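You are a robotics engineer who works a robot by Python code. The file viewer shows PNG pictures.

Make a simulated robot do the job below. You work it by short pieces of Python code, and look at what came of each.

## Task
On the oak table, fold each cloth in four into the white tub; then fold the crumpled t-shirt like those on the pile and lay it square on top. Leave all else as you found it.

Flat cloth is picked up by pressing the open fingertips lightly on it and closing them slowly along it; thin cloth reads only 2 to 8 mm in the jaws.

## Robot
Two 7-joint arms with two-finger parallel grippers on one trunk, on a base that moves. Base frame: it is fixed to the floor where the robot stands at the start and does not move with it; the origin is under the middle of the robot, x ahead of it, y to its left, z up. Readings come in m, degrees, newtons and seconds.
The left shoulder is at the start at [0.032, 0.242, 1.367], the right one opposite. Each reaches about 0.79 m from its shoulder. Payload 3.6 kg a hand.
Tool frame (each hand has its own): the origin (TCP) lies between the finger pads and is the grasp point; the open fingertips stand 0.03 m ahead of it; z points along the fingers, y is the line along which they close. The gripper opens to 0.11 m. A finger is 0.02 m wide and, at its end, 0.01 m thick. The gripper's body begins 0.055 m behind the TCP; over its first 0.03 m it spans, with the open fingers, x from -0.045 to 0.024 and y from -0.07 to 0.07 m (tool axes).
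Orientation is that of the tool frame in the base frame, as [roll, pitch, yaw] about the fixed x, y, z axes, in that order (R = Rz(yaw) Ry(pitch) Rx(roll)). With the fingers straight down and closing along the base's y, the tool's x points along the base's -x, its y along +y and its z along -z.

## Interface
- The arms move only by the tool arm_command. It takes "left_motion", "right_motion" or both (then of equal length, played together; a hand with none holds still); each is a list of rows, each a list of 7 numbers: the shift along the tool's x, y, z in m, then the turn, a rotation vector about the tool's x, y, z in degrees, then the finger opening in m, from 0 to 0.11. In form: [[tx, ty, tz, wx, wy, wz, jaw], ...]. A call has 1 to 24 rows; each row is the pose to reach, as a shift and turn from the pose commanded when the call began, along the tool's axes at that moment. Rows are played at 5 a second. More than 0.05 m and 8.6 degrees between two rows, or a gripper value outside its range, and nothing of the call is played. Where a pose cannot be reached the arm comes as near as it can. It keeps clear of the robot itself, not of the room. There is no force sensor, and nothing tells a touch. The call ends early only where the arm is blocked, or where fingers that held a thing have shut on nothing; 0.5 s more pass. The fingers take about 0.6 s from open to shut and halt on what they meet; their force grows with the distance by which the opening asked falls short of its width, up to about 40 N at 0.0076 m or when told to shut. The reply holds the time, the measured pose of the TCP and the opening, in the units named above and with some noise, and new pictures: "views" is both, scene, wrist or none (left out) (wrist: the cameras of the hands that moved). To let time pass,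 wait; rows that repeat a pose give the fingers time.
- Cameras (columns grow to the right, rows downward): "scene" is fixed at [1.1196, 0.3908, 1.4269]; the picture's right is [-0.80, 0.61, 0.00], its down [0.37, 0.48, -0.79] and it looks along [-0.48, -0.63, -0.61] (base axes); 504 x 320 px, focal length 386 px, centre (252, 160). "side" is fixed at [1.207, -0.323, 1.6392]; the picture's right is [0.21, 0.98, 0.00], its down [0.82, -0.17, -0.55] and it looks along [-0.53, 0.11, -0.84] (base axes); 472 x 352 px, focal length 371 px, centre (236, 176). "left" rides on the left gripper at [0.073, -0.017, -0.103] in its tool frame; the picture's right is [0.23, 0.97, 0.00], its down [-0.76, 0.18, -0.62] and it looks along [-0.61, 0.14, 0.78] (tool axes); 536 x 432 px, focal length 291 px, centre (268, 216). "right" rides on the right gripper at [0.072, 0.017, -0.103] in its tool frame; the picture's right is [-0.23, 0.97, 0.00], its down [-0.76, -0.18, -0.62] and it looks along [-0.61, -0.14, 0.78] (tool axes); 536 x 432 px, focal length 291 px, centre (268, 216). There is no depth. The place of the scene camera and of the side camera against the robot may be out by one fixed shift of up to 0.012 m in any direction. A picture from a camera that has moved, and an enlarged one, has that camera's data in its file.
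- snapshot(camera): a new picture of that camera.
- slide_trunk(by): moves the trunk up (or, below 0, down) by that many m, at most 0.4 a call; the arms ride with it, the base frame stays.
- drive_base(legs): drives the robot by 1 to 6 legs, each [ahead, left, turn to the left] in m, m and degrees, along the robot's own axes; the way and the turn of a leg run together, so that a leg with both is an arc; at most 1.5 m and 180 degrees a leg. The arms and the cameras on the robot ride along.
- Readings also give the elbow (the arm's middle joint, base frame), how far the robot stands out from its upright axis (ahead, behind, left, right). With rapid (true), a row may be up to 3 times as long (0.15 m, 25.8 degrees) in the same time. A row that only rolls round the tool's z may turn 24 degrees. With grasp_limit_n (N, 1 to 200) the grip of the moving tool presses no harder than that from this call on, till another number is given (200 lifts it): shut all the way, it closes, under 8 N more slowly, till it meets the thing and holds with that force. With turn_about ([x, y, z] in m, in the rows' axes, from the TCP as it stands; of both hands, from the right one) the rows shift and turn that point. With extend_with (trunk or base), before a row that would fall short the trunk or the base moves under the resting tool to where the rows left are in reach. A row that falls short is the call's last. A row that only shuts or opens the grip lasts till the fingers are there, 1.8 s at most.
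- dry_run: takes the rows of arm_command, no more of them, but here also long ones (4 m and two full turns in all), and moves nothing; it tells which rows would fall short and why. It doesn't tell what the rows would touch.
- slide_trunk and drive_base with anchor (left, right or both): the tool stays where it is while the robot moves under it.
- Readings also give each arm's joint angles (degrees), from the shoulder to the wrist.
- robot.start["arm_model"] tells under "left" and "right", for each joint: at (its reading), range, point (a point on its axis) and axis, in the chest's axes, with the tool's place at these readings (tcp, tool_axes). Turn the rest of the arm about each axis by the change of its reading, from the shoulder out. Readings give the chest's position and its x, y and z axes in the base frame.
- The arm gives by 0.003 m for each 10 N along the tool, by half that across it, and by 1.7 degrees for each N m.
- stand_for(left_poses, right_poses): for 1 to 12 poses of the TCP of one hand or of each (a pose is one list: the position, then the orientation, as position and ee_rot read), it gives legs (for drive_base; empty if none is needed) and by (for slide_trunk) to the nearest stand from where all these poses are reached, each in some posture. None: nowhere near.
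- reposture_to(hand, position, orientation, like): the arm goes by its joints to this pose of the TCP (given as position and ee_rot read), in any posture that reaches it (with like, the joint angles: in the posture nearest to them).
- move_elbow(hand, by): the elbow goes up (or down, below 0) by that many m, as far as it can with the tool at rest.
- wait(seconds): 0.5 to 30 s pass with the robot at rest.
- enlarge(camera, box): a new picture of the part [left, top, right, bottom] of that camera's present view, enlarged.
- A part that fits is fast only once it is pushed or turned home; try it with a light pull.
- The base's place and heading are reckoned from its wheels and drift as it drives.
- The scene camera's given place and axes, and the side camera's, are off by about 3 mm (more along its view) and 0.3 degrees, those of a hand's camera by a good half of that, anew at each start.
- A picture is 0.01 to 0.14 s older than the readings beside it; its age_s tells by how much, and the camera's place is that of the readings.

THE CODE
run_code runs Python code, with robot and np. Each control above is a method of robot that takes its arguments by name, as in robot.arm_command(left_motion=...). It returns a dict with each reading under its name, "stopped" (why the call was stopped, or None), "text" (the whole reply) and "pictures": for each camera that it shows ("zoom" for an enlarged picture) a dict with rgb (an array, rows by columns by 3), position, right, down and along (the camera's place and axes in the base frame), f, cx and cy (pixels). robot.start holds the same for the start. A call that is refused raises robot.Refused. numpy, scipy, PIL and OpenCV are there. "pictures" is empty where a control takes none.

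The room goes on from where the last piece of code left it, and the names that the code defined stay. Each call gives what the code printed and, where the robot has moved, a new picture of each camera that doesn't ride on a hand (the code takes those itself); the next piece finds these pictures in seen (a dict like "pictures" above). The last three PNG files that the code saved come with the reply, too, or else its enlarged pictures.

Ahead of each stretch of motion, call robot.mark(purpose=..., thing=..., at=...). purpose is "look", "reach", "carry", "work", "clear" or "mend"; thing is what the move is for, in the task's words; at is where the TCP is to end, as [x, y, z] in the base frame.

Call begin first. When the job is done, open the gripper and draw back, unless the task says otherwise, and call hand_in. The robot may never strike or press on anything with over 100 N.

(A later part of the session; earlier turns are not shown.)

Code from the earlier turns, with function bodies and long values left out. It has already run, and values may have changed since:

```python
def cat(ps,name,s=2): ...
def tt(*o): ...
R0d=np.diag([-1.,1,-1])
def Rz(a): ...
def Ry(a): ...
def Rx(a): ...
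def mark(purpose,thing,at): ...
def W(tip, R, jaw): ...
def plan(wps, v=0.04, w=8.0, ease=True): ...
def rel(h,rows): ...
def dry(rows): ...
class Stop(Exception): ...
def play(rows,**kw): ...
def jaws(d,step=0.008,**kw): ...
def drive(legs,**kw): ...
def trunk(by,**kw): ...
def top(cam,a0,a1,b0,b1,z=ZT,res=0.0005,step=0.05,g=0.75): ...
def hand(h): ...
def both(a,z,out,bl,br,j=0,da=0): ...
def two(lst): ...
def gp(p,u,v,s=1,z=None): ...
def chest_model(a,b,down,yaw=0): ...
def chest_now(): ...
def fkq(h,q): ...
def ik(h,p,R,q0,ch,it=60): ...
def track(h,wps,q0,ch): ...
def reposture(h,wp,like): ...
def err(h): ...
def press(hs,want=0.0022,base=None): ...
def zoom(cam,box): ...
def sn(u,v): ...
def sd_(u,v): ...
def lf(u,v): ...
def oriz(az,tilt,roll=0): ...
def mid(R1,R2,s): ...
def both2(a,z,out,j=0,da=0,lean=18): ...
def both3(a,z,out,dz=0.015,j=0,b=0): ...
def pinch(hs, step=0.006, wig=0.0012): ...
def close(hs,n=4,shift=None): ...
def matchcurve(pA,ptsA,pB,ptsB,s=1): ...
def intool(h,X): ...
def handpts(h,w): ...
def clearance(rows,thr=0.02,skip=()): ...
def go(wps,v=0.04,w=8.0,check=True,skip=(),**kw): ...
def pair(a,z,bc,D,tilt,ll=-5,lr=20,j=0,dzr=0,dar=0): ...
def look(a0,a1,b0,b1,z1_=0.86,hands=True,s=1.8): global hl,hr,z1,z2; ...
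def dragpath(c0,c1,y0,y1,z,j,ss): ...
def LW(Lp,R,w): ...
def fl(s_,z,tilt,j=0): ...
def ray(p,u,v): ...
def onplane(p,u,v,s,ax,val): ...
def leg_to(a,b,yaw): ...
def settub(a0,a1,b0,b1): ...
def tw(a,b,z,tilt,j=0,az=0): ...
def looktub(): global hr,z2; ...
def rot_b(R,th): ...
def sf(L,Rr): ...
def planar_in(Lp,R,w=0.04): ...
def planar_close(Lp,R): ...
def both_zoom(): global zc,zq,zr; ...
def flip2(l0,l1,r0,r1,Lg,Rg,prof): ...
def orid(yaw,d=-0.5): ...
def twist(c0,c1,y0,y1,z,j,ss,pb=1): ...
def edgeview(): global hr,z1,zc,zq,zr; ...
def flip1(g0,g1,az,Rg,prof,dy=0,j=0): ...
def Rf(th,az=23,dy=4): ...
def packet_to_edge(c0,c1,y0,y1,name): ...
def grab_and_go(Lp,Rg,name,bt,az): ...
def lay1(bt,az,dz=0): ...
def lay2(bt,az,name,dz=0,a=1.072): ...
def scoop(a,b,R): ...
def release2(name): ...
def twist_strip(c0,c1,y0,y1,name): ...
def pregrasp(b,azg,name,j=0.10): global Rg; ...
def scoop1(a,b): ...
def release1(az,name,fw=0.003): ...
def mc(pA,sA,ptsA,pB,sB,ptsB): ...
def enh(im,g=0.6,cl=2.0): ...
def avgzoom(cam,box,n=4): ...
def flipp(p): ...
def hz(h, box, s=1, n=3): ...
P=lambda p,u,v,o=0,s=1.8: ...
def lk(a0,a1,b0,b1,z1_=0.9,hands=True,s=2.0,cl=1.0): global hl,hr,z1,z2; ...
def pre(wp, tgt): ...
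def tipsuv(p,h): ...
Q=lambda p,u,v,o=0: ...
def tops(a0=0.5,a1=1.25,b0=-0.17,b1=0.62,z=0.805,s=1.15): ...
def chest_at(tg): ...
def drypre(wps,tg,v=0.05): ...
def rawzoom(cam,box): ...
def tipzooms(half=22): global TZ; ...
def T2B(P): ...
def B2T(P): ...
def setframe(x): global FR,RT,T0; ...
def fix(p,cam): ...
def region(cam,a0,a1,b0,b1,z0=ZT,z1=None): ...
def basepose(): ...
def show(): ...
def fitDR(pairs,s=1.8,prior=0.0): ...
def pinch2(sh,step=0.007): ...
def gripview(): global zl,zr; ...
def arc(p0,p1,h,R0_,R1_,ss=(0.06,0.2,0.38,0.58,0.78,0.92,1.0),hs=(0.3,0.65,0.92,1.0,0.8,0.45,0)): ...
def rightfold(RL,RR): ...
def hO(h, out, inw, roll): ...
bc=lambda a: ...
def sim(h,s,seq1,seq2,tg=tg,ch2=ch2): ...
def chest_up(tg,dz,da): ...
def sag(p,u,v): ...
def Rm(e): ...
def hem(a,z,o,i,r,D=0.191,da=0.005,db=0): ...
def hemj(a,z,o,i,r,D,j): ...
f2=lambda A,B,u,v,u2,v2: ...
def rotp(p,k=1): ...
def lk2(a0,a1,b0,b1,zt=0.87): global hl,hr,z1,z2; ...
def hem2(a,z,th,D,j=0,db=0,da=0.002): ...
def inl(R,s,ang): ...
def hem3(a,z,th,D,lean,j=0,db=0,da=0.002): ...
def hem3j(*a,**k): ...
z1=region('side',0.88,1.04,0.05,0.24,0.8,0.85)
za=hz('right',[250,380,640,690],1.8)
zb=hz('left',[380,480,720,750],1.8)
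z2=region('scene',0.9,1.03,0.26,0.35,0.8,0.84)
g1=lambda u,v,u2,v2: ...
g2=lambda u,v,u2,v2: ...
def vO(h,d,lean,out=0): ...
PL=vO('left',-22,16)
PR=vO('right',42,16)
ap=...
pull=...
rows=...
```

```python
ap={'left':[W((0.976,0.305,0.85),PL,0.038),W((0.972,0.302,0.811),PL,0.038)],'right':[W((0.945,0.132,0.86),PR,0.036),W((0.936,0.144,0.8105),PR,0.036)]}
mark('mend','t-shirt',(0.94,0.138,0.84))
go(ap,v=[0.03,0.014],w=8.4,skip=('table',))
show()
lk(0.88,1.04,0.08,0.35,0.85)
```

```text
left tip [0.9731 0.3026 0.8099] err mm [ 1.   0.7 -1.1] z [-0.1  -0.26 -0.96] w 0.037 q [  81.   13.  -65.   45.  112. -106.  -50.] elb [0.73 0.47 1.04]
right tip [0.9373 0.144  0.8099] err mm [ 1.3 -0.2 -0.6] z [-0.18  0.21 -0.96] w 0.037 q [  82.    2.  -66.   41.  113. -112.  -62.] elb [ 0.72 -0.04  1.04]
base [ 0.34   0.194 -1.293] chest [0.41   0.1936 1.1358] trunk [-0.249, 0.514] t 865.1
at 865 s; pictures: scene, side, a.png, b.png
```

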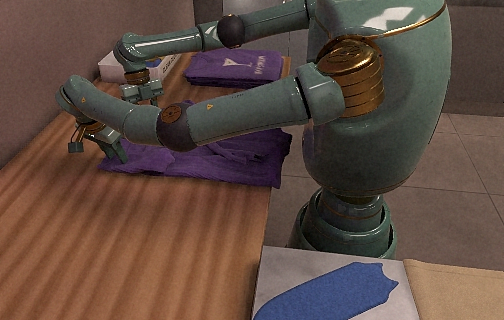

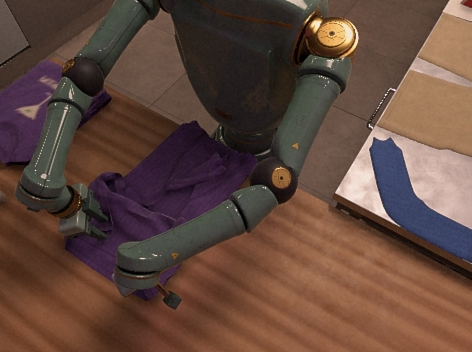

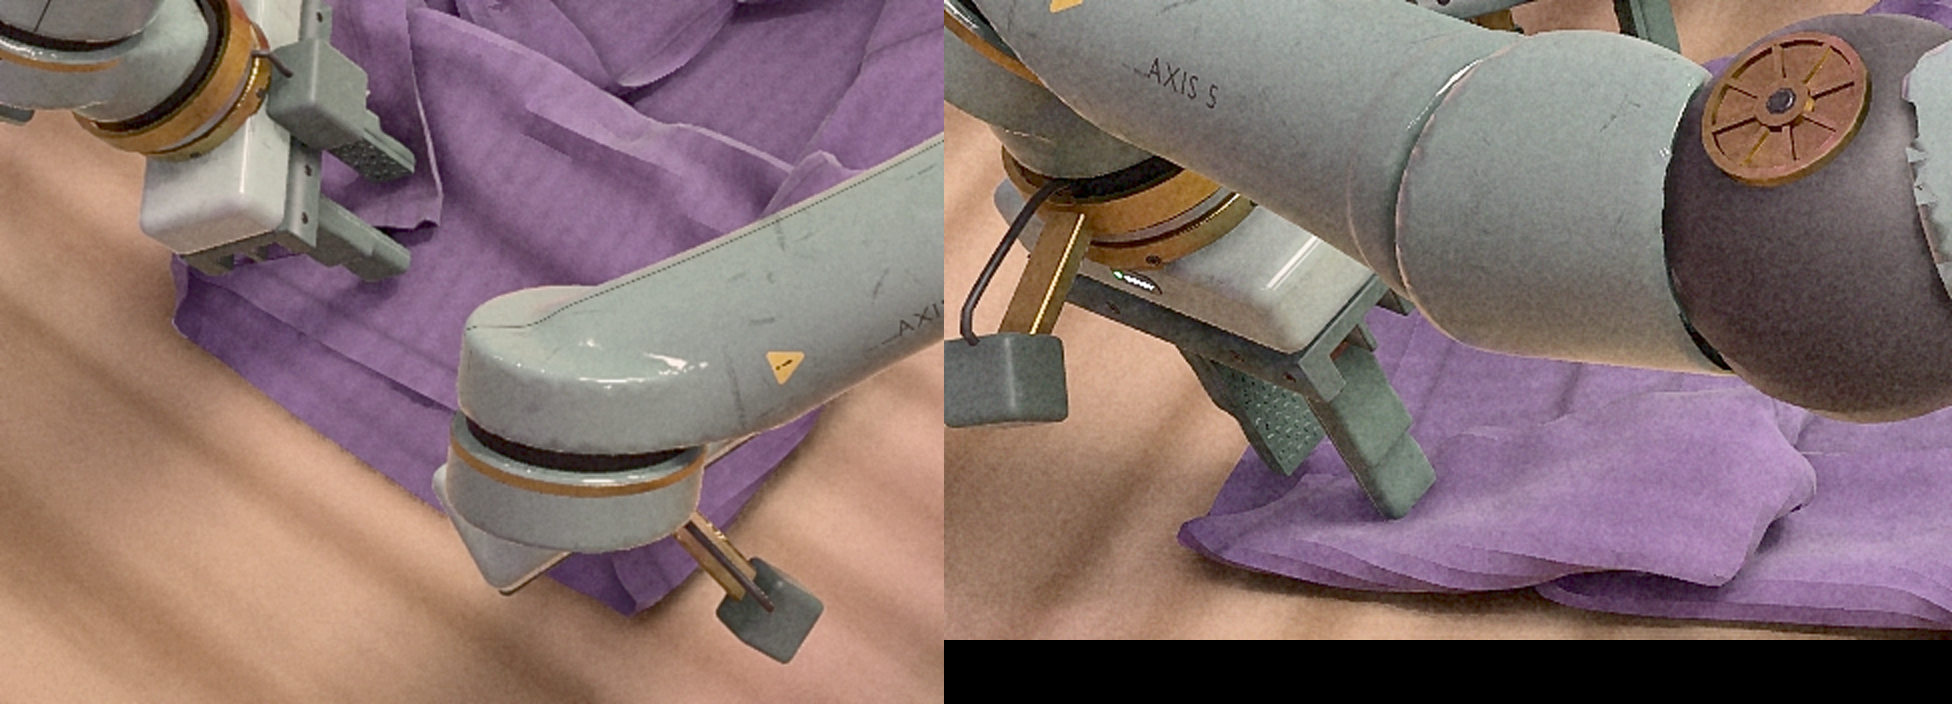

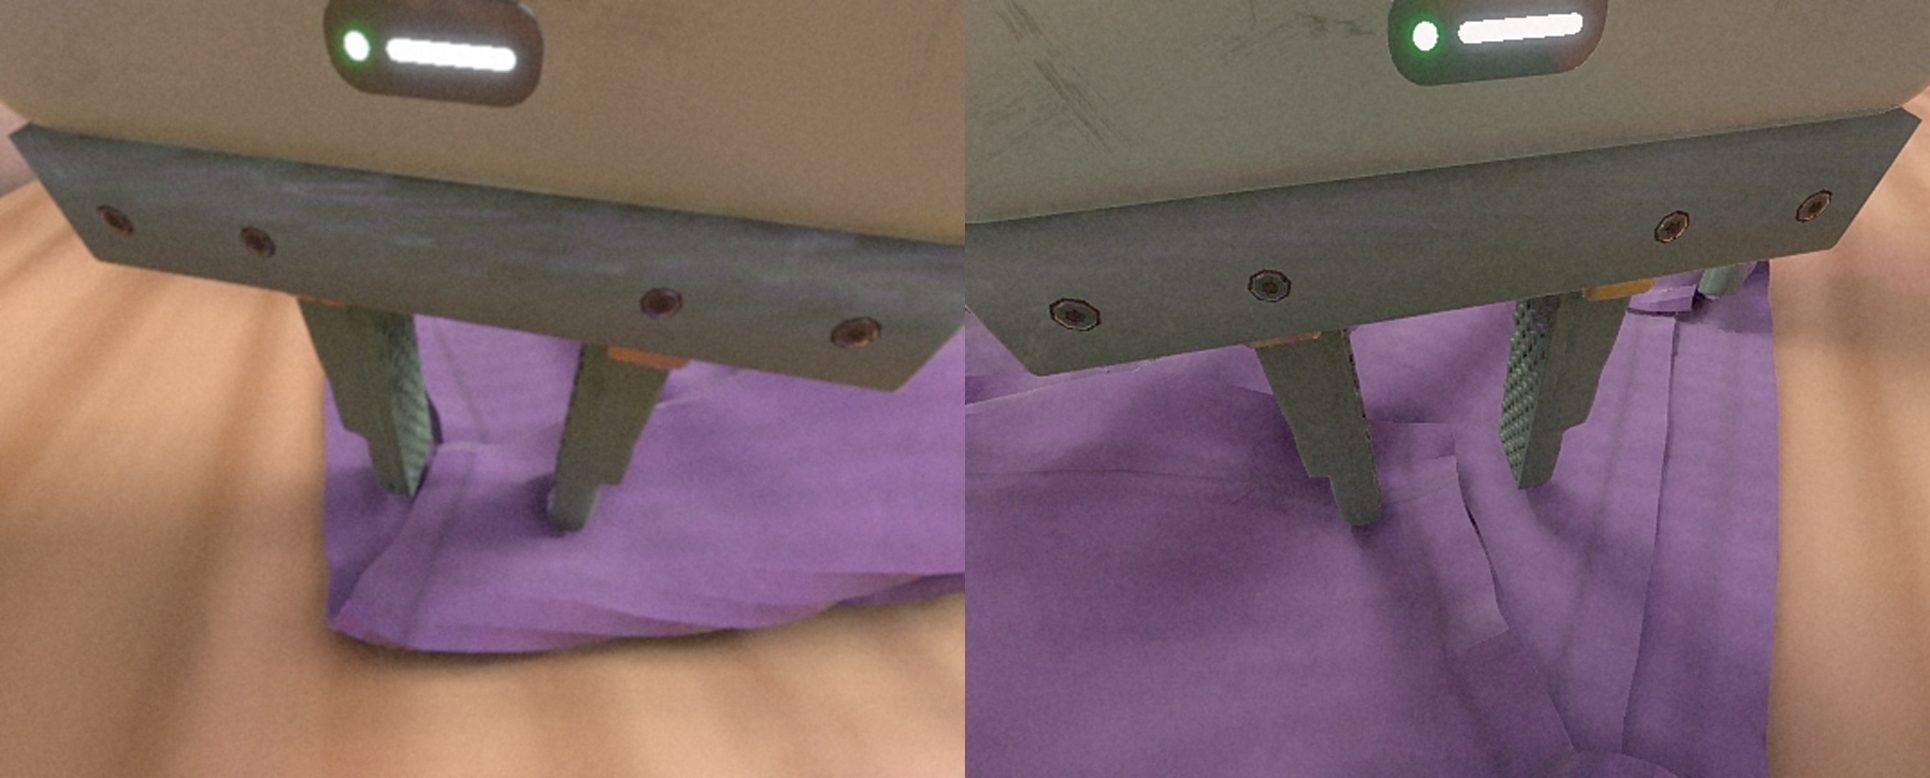

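```python
pinch2({'left':(0.008,-0.003,0.001),'right':(0.003,0.003,0.001)},step=0.006)
show()
lk(0.88,1.04,0.08,0.35,0.85)
```

```text
pinch {'left': 0.0017, 'right': 0.0} 866.9
left tip [0.9813 0.2994 0.8105] err mm [ 1.3  0.5 -1.5] z [-0.1  -0.26 -0.96] w 0.0017 q [  83.   10.  -64.   38.  111. -106.  -53.] elb [0.73 0.46 1.04]
right tip [0.9403 0.1468 0.8113] err mm [ 1.1 -0.3 -0.2] z [-0.18  0.21 -0.96] w 0.0 q [  82.    2.  -66.   40.  112. -111.  -62.] elb [ 0.72 -0.04  1.04]
base [ 0.34   0.194 -1.293] chest [0.41   0.1935 1.1358] trunk [-0.249, 0.514] t 866.9
at 867 s; pictures: scene, side, a.png, b.png
```

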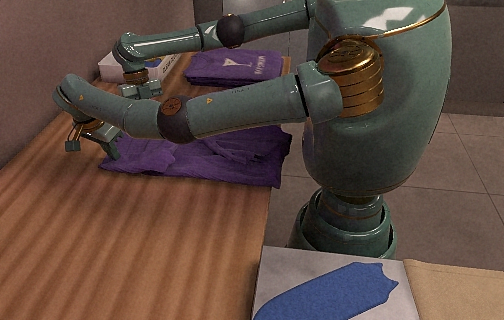

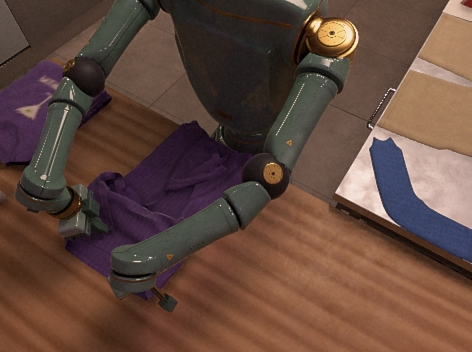

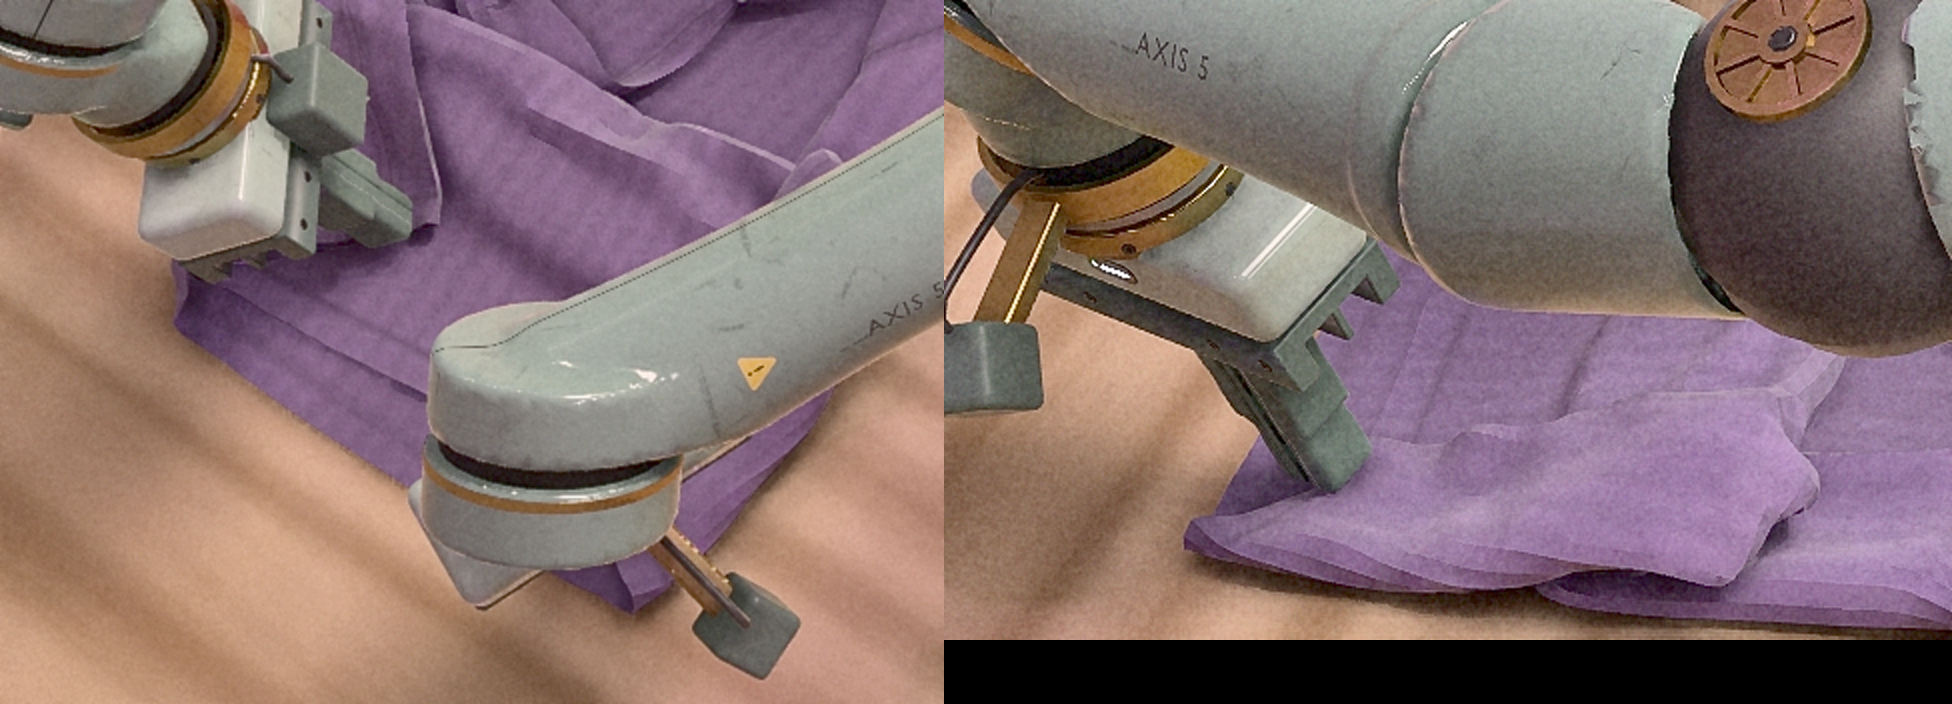

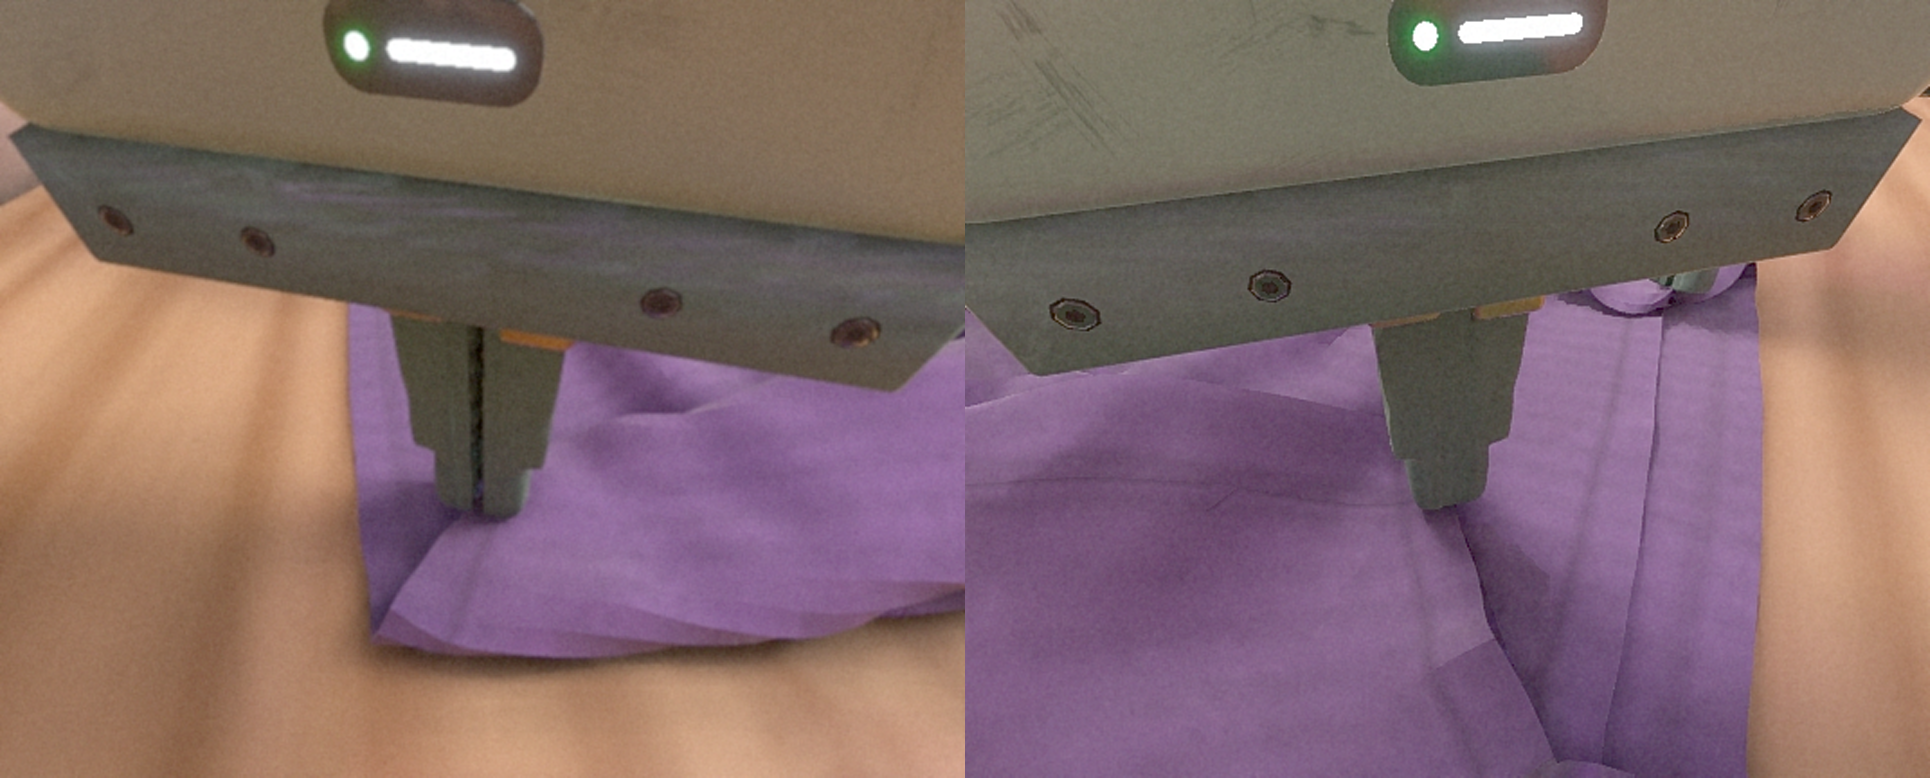

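```python
go({'right':[W((0.937,0.145,0.817),PR,0.036),W((0.935,0.144,0.807),PR,0.036)]},v=0.01,skip=('table',))
print(err('right'))
pinch2({'right':(-0.002,-0.002,0.0)},step=0.006)
show()
lk(0.88,1.04,0.08,0.35,0.85)
```

```text
[ 0.001  -0.0003 -0.0003]
pinch {'right': 0.0017} 870.1
left tip [0.9813 0.2998 0.8104] err mm [ 1.2  0.9 -1.6] z [-0.1  -0.26 -0.96] w 0.0017 q [  82.   10.  -64.   38.  111. -106.  -53.] elb [0.73 0.46 1.04]
right tip [0.9343 0.1426 0.8065] err mm [ 1.2  0.5 -0.5] z [-0.18  0.21 -0.96] w 0.0017 q [  82.    4.  -68.   43.  114. -110.  -62.] elb [ 0.72 -0.05  1.04]
base [ 0.34   0.194 -1.293] chest [0.4091 0.1934 1.1372] trunk [-0.249, 0.514] t 870.1
at 870 s; pictures: scene, side, a.png, b.png
```

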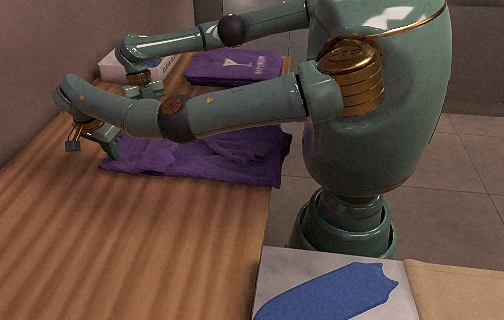

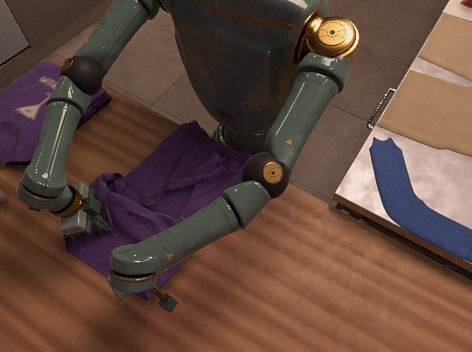

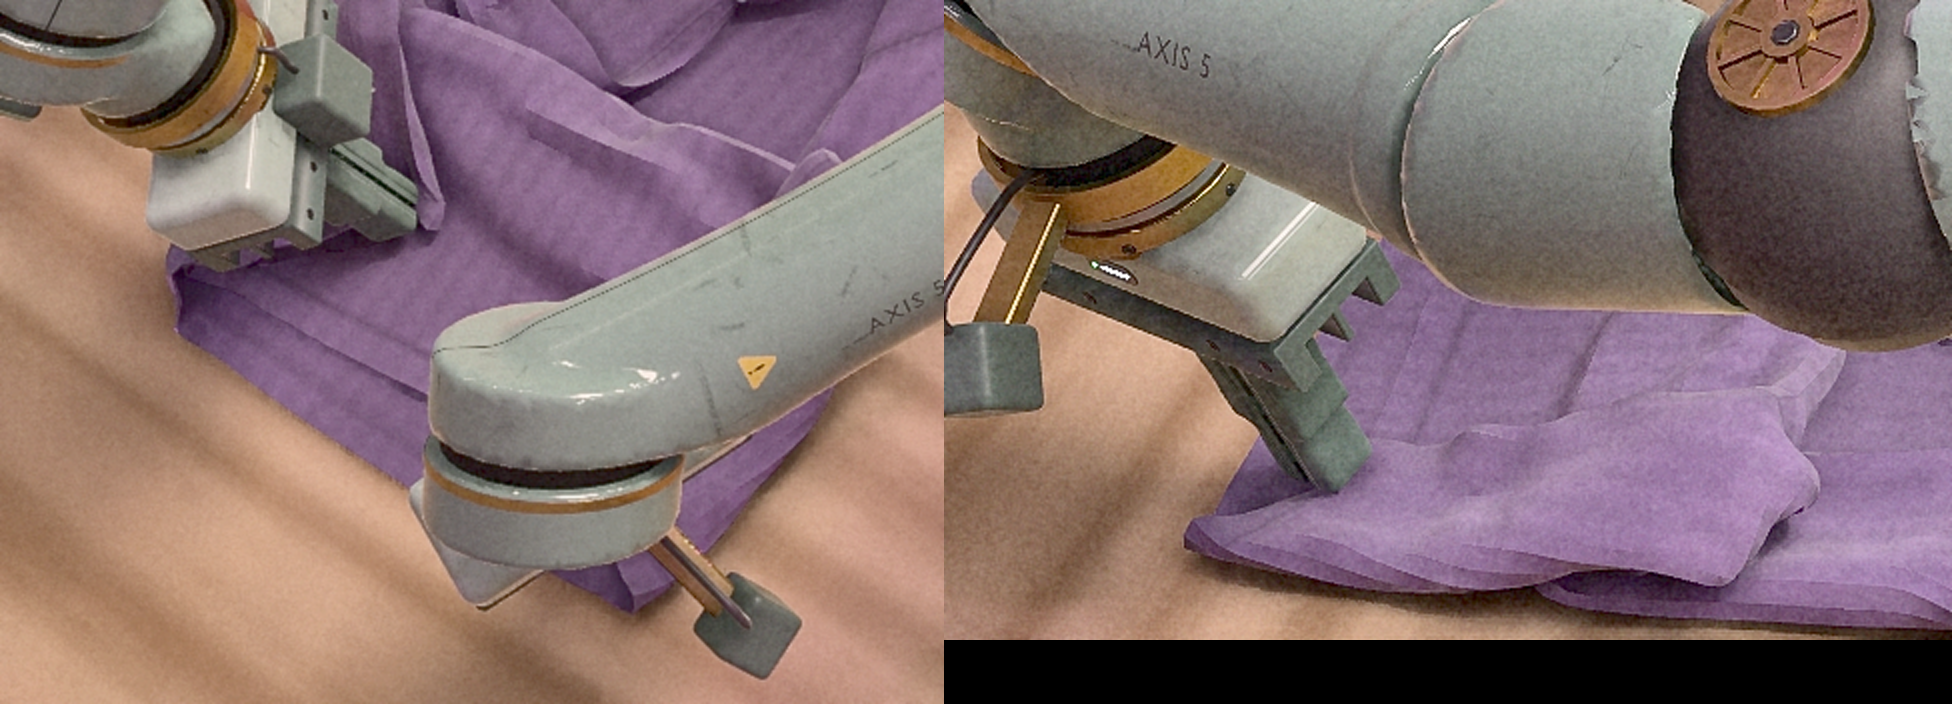

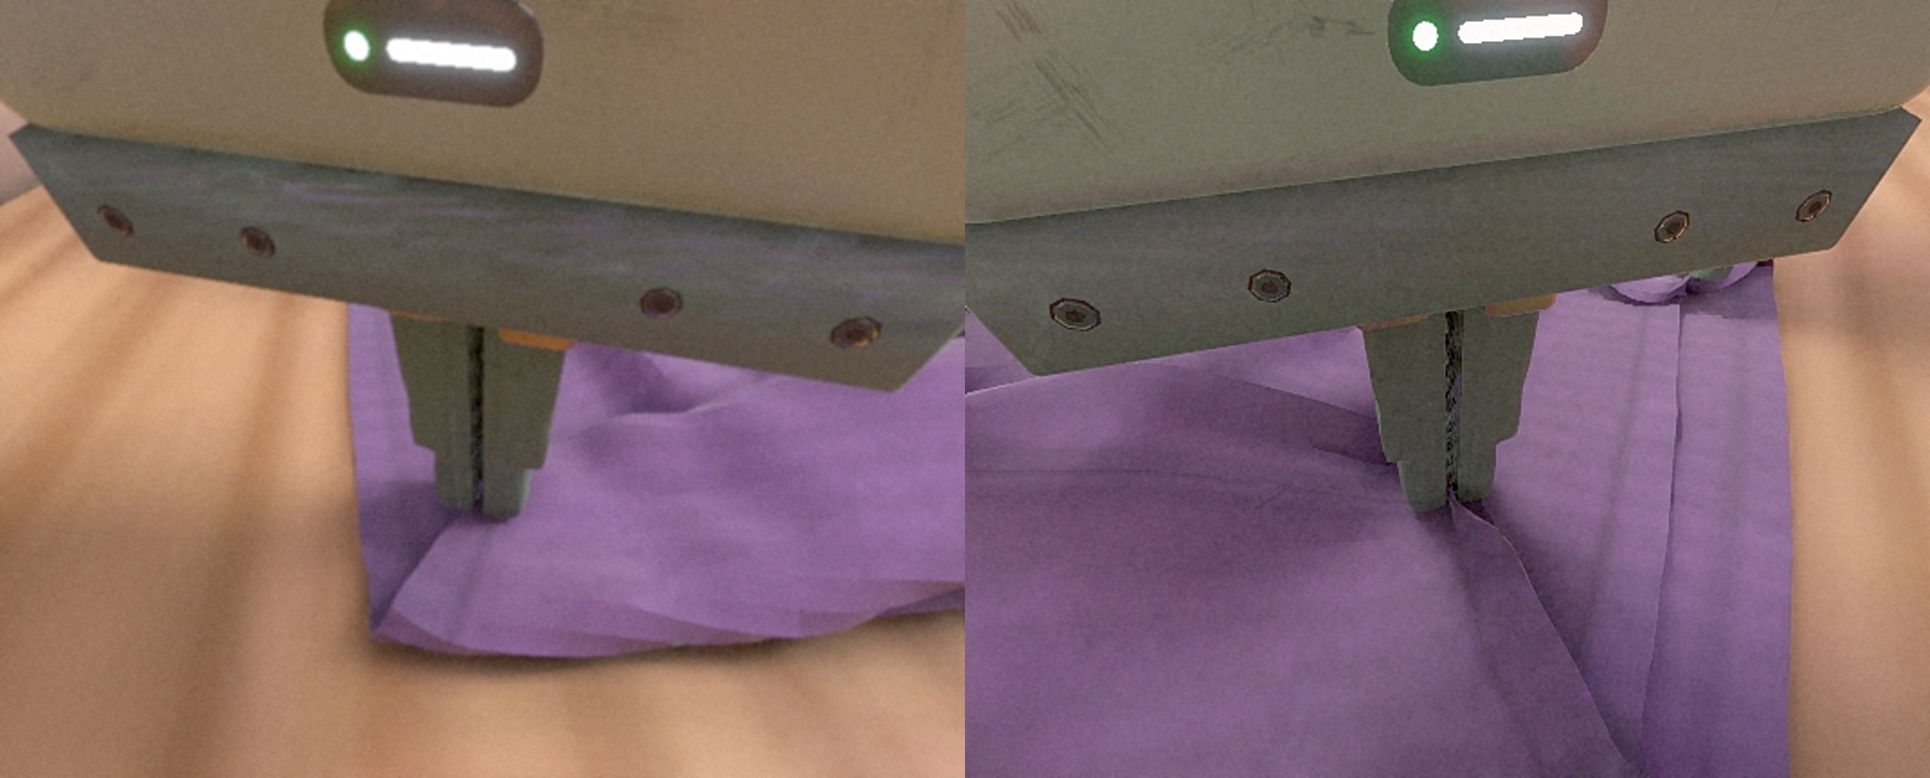

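```python
pull={'left':[W((0.984,0.297,0.818),vO('left',-18,18,2),0),W((0.995,0.29,0.823),vO('left',-10,21,6),0),W((1.012,0.281,0.82),vO('left',0,23,11),0)],
      'right':[W((0.942,0.15,0.822),vO('right',37,17,2),0),W((0.975,0.168,0.83),vO('right',20,21,6),0),W((1.014,0.172,0.82),vO('right',0,23,11),0)]}
mark('mend','t-shirt',(1.01,0.16,0.847))
go(pull,v=0.014,w=6,skip=('table',))
show()
lk(0.78,1.06,0.04,0.36,0.87)
tops(0.5,1.1,-0.0,0.45,z=0.815,s=1.5)
```

```text
left tip [1.0127 0.2813 0.8192] err mm [ 0.7  0.2 -0.8] z [ 0.18 -0.39 -0.9 ] w 0.0017 q [ 79.  19. -66.  56. 101. -83. -37.] elb [0.72 0.51 1.03]
right tip [1.0154 0.1709 0.82  ] err mm [ 1.3 -1.2 -0.1] z [ 0.18  0.39 -0.9 ] w 0.0017 q [ 81.   5. -66.  44.  98. -81. -38.] elb [ 0.72 -0.05  1.03]
base [ 0.34   0.194 -1.293] chest [0.4097 0.1936 1.1361] trunk [-0.249, 0.514] t 872.4
at 872 s; pictures: scene, side, a.png, b.png, c.png
```

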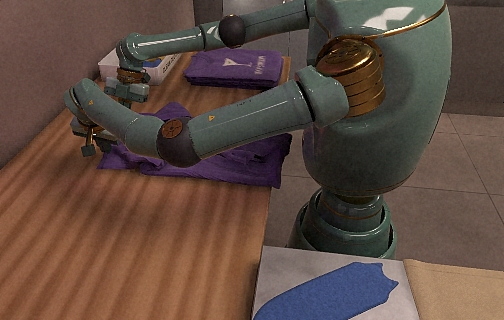

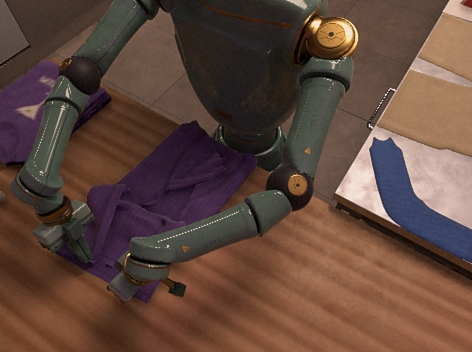

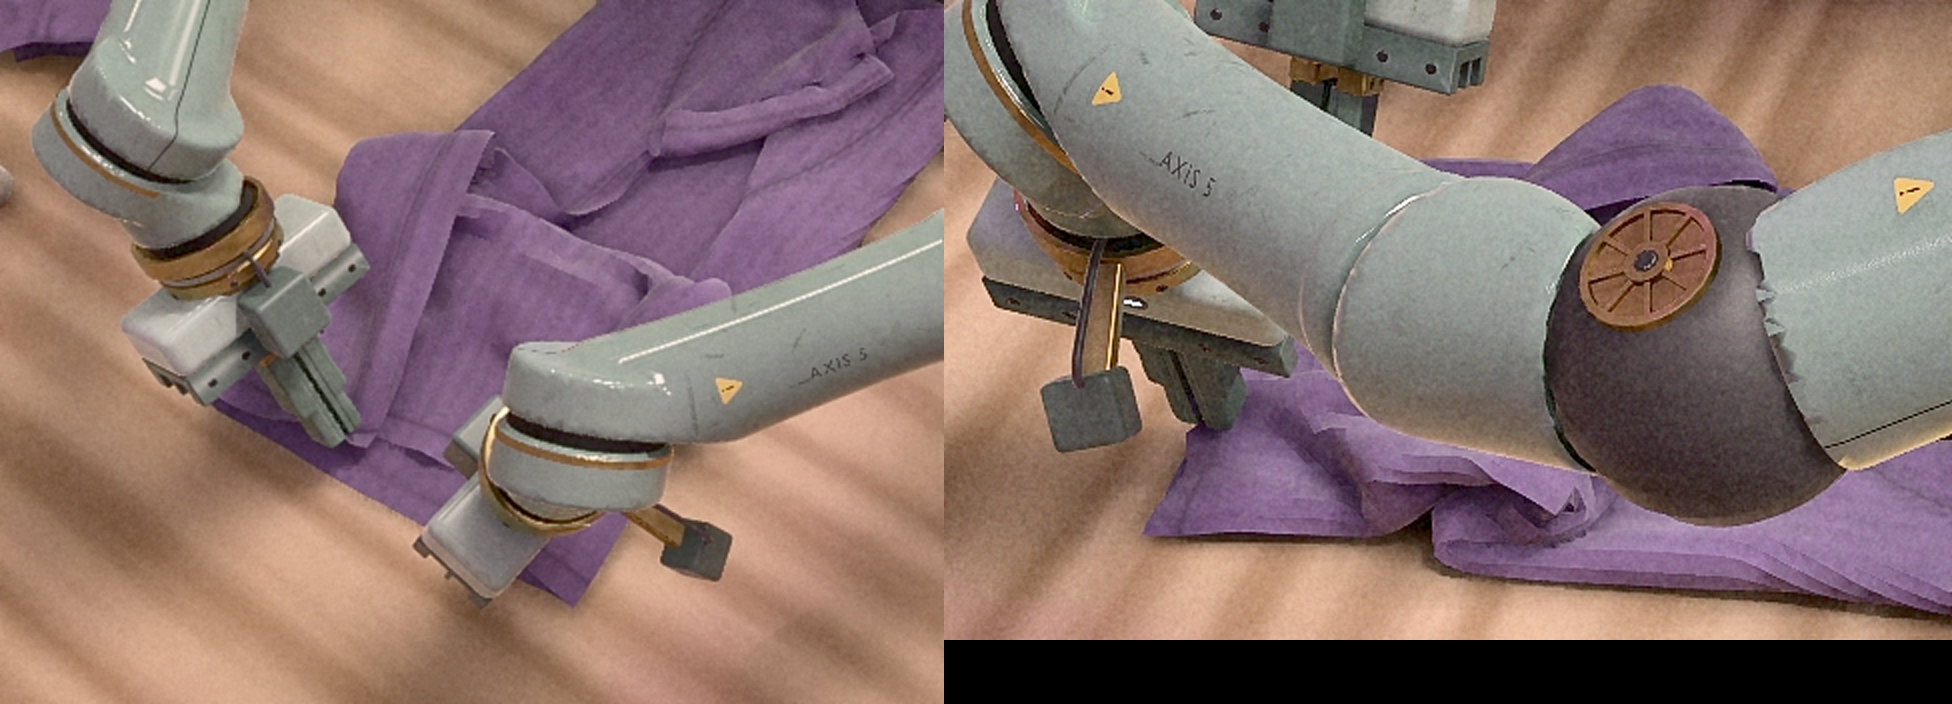

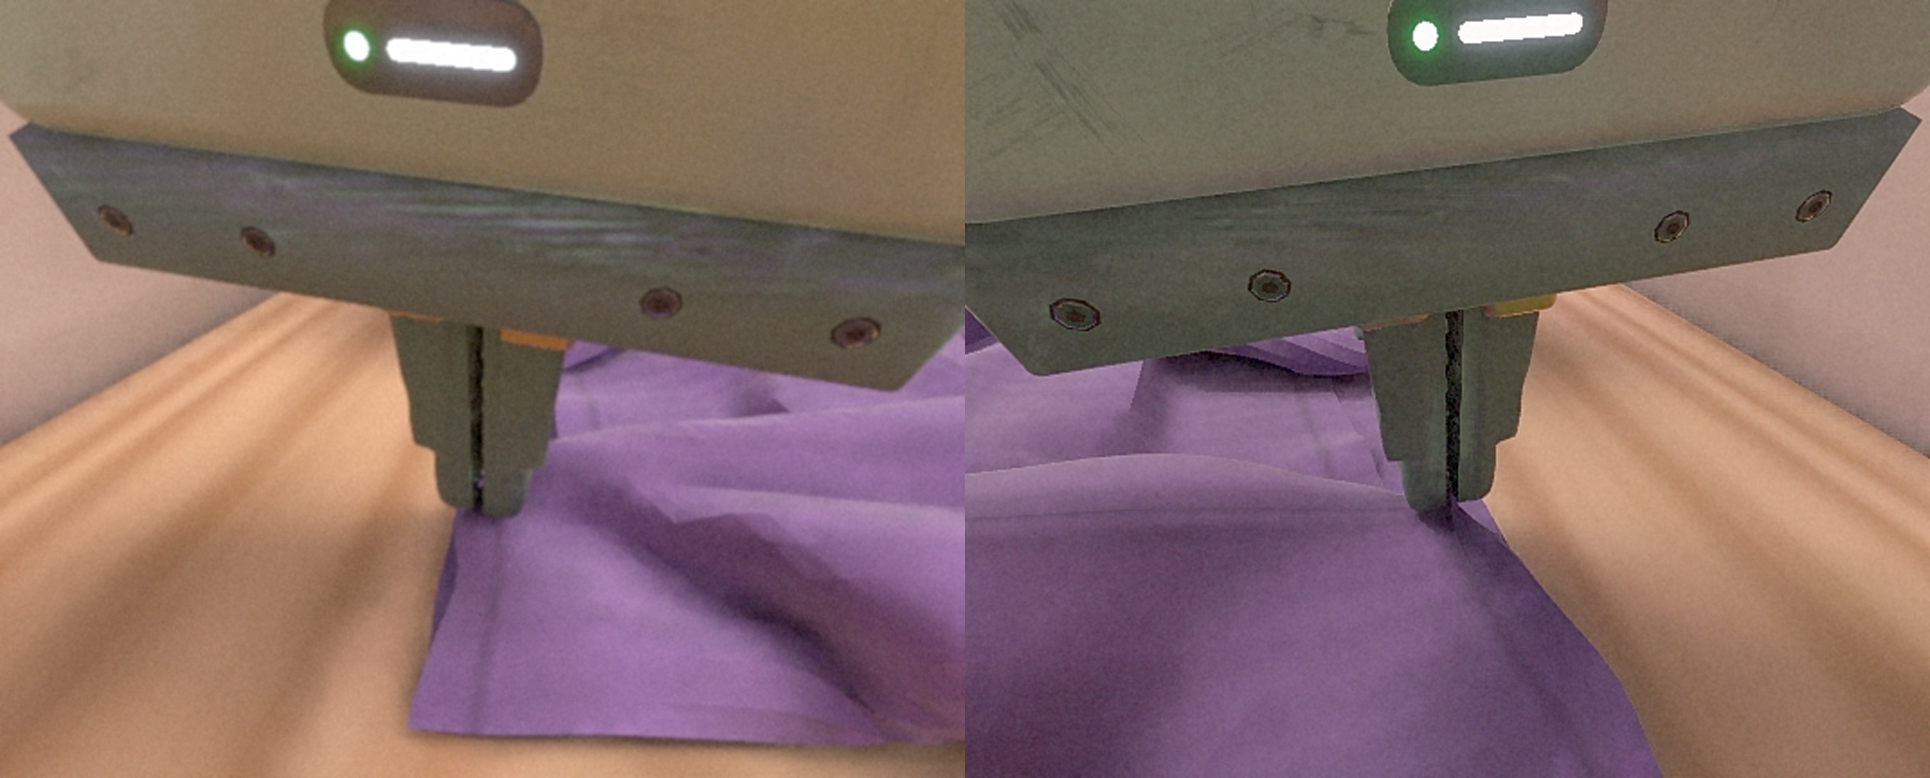

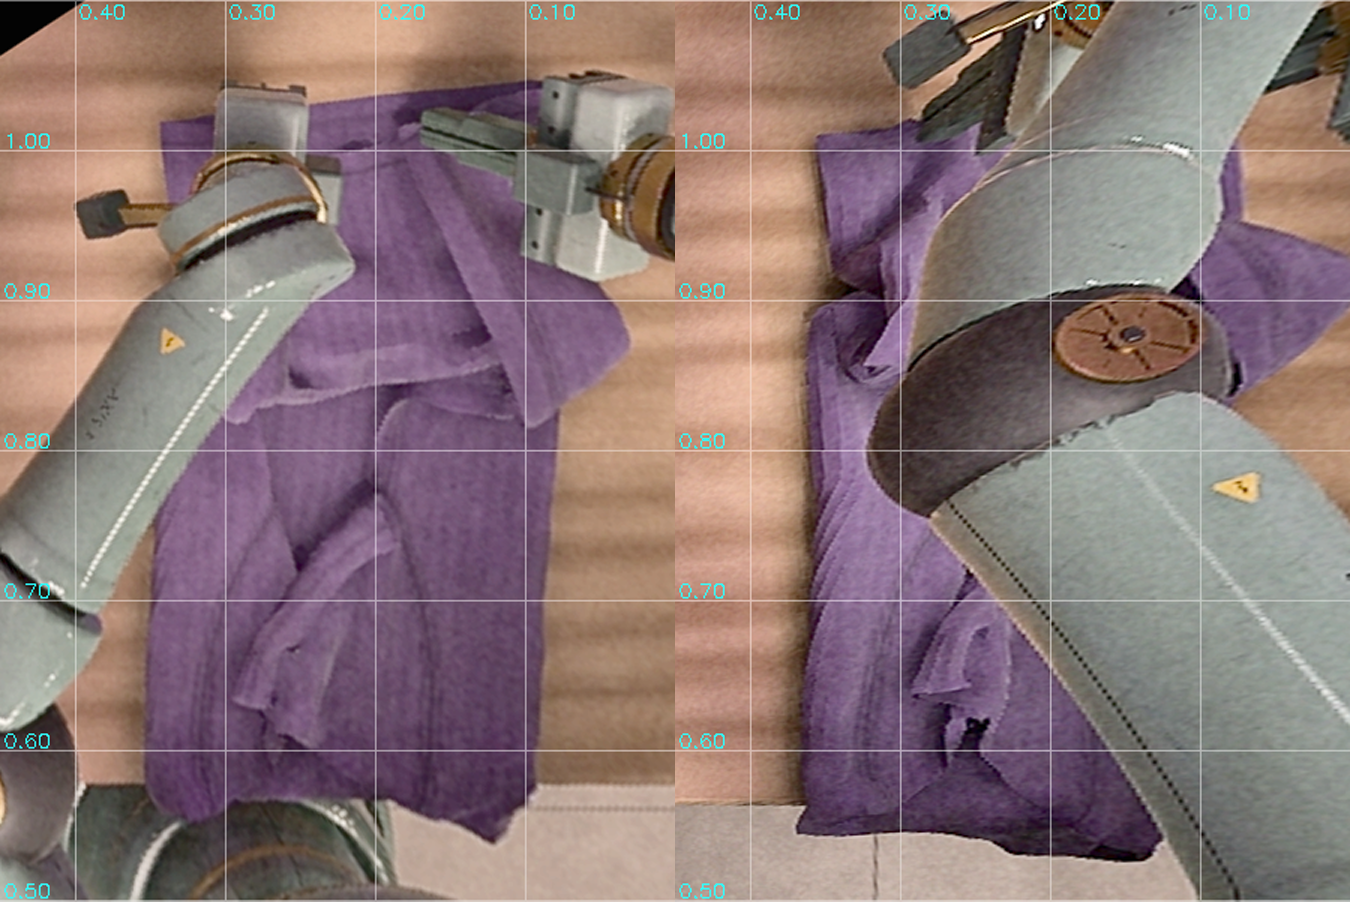

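```python
import inspect
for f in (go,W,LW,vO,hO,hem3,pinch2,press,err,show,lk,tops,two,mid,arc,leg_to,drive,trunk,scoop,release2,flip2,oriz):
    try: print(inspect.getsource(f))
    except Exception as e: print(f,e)
```

```text
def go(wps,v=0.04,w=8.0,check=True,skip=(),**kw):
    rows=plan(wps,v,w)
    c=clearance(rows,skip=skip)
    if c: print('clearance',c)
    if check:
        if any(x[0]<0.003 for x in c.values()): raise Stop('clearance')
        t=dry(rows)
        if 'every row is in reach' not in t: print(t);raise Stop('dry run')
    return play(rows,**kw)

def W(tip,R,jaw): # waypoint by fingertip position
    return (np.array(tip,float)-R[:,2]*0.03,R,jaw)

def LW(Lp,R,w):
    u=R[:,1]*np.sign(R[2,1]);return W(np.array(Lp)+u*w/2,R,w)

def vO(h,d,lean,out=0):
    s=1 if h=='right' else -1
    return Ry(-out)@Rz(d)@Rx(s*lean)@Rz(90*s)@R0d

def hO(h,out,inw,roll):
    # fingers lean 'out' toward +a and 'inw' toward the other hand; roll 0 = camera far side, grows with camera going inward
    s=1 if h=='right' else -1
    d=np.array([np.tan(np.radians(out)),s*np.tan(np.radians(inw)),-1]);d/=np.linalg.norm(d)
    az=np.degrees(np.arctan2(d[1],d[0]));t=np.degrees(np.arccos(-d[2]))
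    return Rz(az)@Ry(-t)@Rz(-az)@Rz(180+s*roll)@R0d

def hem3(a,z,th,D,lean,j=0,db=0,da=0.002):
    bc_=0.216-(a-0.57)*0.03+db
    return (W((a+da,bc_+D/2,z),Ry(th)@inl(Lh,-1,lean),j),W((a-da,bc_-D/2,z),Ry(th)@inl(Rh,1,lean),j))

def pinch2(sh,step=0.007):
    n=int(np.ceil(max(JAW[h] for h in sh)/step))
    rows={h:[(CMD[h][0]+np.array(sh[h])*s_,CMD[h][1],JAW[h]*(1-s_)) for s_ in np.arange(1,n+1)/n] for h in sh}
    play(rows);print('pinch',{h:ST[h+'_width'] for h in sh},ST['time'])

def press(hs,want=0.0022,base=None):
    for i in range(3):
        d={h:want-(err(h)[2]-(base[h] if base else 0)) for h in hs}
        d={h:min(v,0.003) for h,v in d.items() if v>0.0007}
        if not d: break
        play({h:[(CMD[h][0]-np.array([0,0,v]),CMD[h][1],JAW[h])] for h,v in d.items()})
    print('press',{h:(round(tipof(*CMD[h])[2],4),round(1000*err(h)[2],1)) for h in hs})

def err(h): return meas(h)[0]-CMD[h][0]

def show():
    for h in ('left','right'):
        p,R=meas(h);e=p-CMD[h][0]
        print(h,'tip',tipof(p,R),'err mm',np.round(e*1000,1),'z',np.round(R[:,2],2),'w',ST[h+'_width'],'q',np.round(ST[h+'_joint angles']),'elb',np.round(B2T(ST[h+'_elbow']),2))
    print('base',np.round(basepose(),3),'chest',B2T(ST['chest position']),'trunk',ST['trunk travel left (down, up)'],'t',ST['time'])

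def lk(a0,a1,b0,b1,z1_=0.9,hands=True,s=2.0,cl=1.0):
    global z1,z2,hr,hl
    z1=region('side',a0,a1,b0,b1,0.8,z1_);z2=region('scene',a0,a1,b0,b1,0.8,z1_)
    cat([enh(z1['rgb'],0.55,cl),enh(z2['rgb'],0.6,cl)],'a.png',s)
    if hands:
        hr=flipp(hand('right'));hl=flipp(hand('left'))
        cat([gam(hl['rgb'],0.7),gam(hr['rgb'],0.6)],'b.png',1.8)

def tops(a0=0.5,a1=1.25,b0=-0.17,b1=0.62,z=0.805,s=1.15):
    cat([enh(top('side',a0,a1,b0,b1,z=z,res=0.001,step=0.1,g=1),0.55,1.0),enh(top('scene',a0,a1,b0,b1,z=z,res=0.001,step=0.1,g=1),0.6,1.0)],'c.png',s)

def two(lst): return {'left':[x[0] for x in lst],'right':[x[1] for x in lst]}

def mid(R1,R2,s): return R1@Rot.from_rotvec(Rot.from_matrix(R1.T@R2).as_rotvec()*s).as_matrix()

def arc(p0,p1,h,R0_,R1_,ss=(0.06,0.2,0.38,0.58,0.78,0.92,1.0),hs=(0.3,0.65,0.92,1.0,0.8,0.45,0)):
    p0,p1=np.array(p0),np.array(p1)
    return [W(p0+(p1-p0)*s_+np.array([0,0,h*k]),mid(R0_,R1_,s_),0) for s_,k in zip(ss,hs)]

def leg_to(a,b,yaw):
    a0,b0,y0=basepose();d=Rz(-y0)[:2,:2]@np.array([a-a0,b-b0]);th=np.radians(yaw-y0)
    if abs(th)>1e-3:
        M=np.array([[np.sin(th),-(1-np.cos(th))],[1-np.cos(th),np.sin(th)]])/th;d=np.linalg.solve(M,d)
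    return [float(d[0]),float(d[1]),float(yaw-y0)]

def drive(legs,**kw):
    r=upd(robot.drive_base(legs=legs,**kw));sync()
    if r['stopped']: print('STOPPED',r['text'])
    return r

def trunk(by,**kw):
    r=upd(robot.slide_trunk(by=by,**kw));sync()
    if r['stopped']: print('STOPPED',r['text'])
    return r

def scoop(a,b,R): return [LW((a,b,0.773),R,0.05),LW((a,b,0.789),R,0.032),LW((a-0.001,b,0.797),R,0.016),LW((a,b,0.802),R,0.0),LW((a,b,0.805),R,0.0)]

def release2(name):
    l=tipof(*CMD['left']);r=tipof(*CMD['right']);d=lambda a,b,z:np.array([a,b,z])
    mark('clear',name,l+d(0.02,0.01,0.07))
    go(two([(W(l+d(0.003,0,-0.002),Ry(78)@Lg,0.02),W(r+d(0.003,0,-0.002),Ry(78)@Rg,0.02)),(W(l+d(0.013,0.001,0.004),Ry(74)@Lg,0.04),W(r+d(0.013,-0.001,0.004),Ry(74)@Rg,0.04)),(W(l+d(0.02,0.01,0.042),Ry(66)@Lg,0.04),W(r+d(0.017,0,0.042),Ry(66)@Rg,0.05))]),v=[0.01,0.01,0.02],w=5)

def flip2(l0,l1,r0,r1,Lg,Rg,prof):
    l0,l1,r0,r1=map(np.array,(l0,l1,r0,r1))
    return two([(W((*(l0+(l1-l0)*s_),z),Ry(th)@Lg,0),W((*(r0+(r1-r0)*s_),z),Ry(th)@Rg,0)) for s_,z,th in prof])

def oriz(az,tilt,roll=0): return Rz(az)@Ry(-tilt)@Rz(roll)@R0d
at 872 s; pictures: none, as the robot has not moved
```

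```python
show()
lk(0.48,1.12,0.0,0.45,0.86)
tops(0.48,1.12,-0.02,0.46,0.805,1500)
```

```text
left tip [1.0127 0.2813 0.8192] err mm [ 0.7  0.2 -0.8] z [ 0.18 -0.39 -0.9 ] w 0.0017 q [ 79.  19. -66.  56. 101. -83. -37.] elb [0.72 0.51 1.03]
right tip [1.0154 0.1709 0.82  ] err mm [ 1.3 -1.2 -0.1] z [ 0.18  0.39 -0.9 ] w 0.0017 q [ 81.   5. -66.  44.  98. -81. -38.] elb [ 0.72 -0.05  1.03]
base [ 0.34   0.194 -1.293] chest [0.4097 0.1936 1.1361] trunk [-0.249, 0.514] t 872.4
Traceback (most recent call last):
  File "code325", line 3, in <module>
    tops(0.48,1.12,-0.02,0.46,0.805,1500)
    ~~~~^^^^^^^^^^^^^^^^^^^^^^^^^^^^^^^^^
  File "code241", line 6, in tops
    cat([enh(top('side',a0,a1,b0,b1,z=z,res=0.001,step=0.1,g=1),0.55,1.0),enh(top('scene',a0,a1,b0,b1,z=z,res=0.001,step=0.1,g=1),0.6,1.0)],'c.png',s)
    ~~~^^^^^^^^^^^^^^^^^^^^^^^^^^^^^^^^^^^^^^^^^^^^^^^^^^^^^^^^^^^^^^^^^^^^^^^^^^^^^^^^^^^^^^^^^^^^^^^^^^^^^^^^^^^^^^^^^^^^^^^^^^^^^^^^^^^^^^^^^^^^^^^
  File "code5", line 8, in cat
    ims=[cv2.resize(p['rgb'] if isinstance(p,dict) else p,None,fx=s,fy=s,interpolation=cv2.INTER_CUBIC) for p in ps]
         ~~~~~~~~~~^^^^^^^^^^^^^^^^^^^^^^^^^^^^^^^^^^^^^^^^^^^^^^^^^^^^^^^^^^^^^^^^^^^^^^^^^^^^^^^^^^^^
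cv2.error: OpenCV(4.12.0) /io/opencv/modules/core/src/alloc.cpp:73: error: (-4:Insufficient memory) Failed to allocate 2076840000000 bytes in function 'OutOfMemoryError'
at 872 s; pictures: a.png, b.png
```

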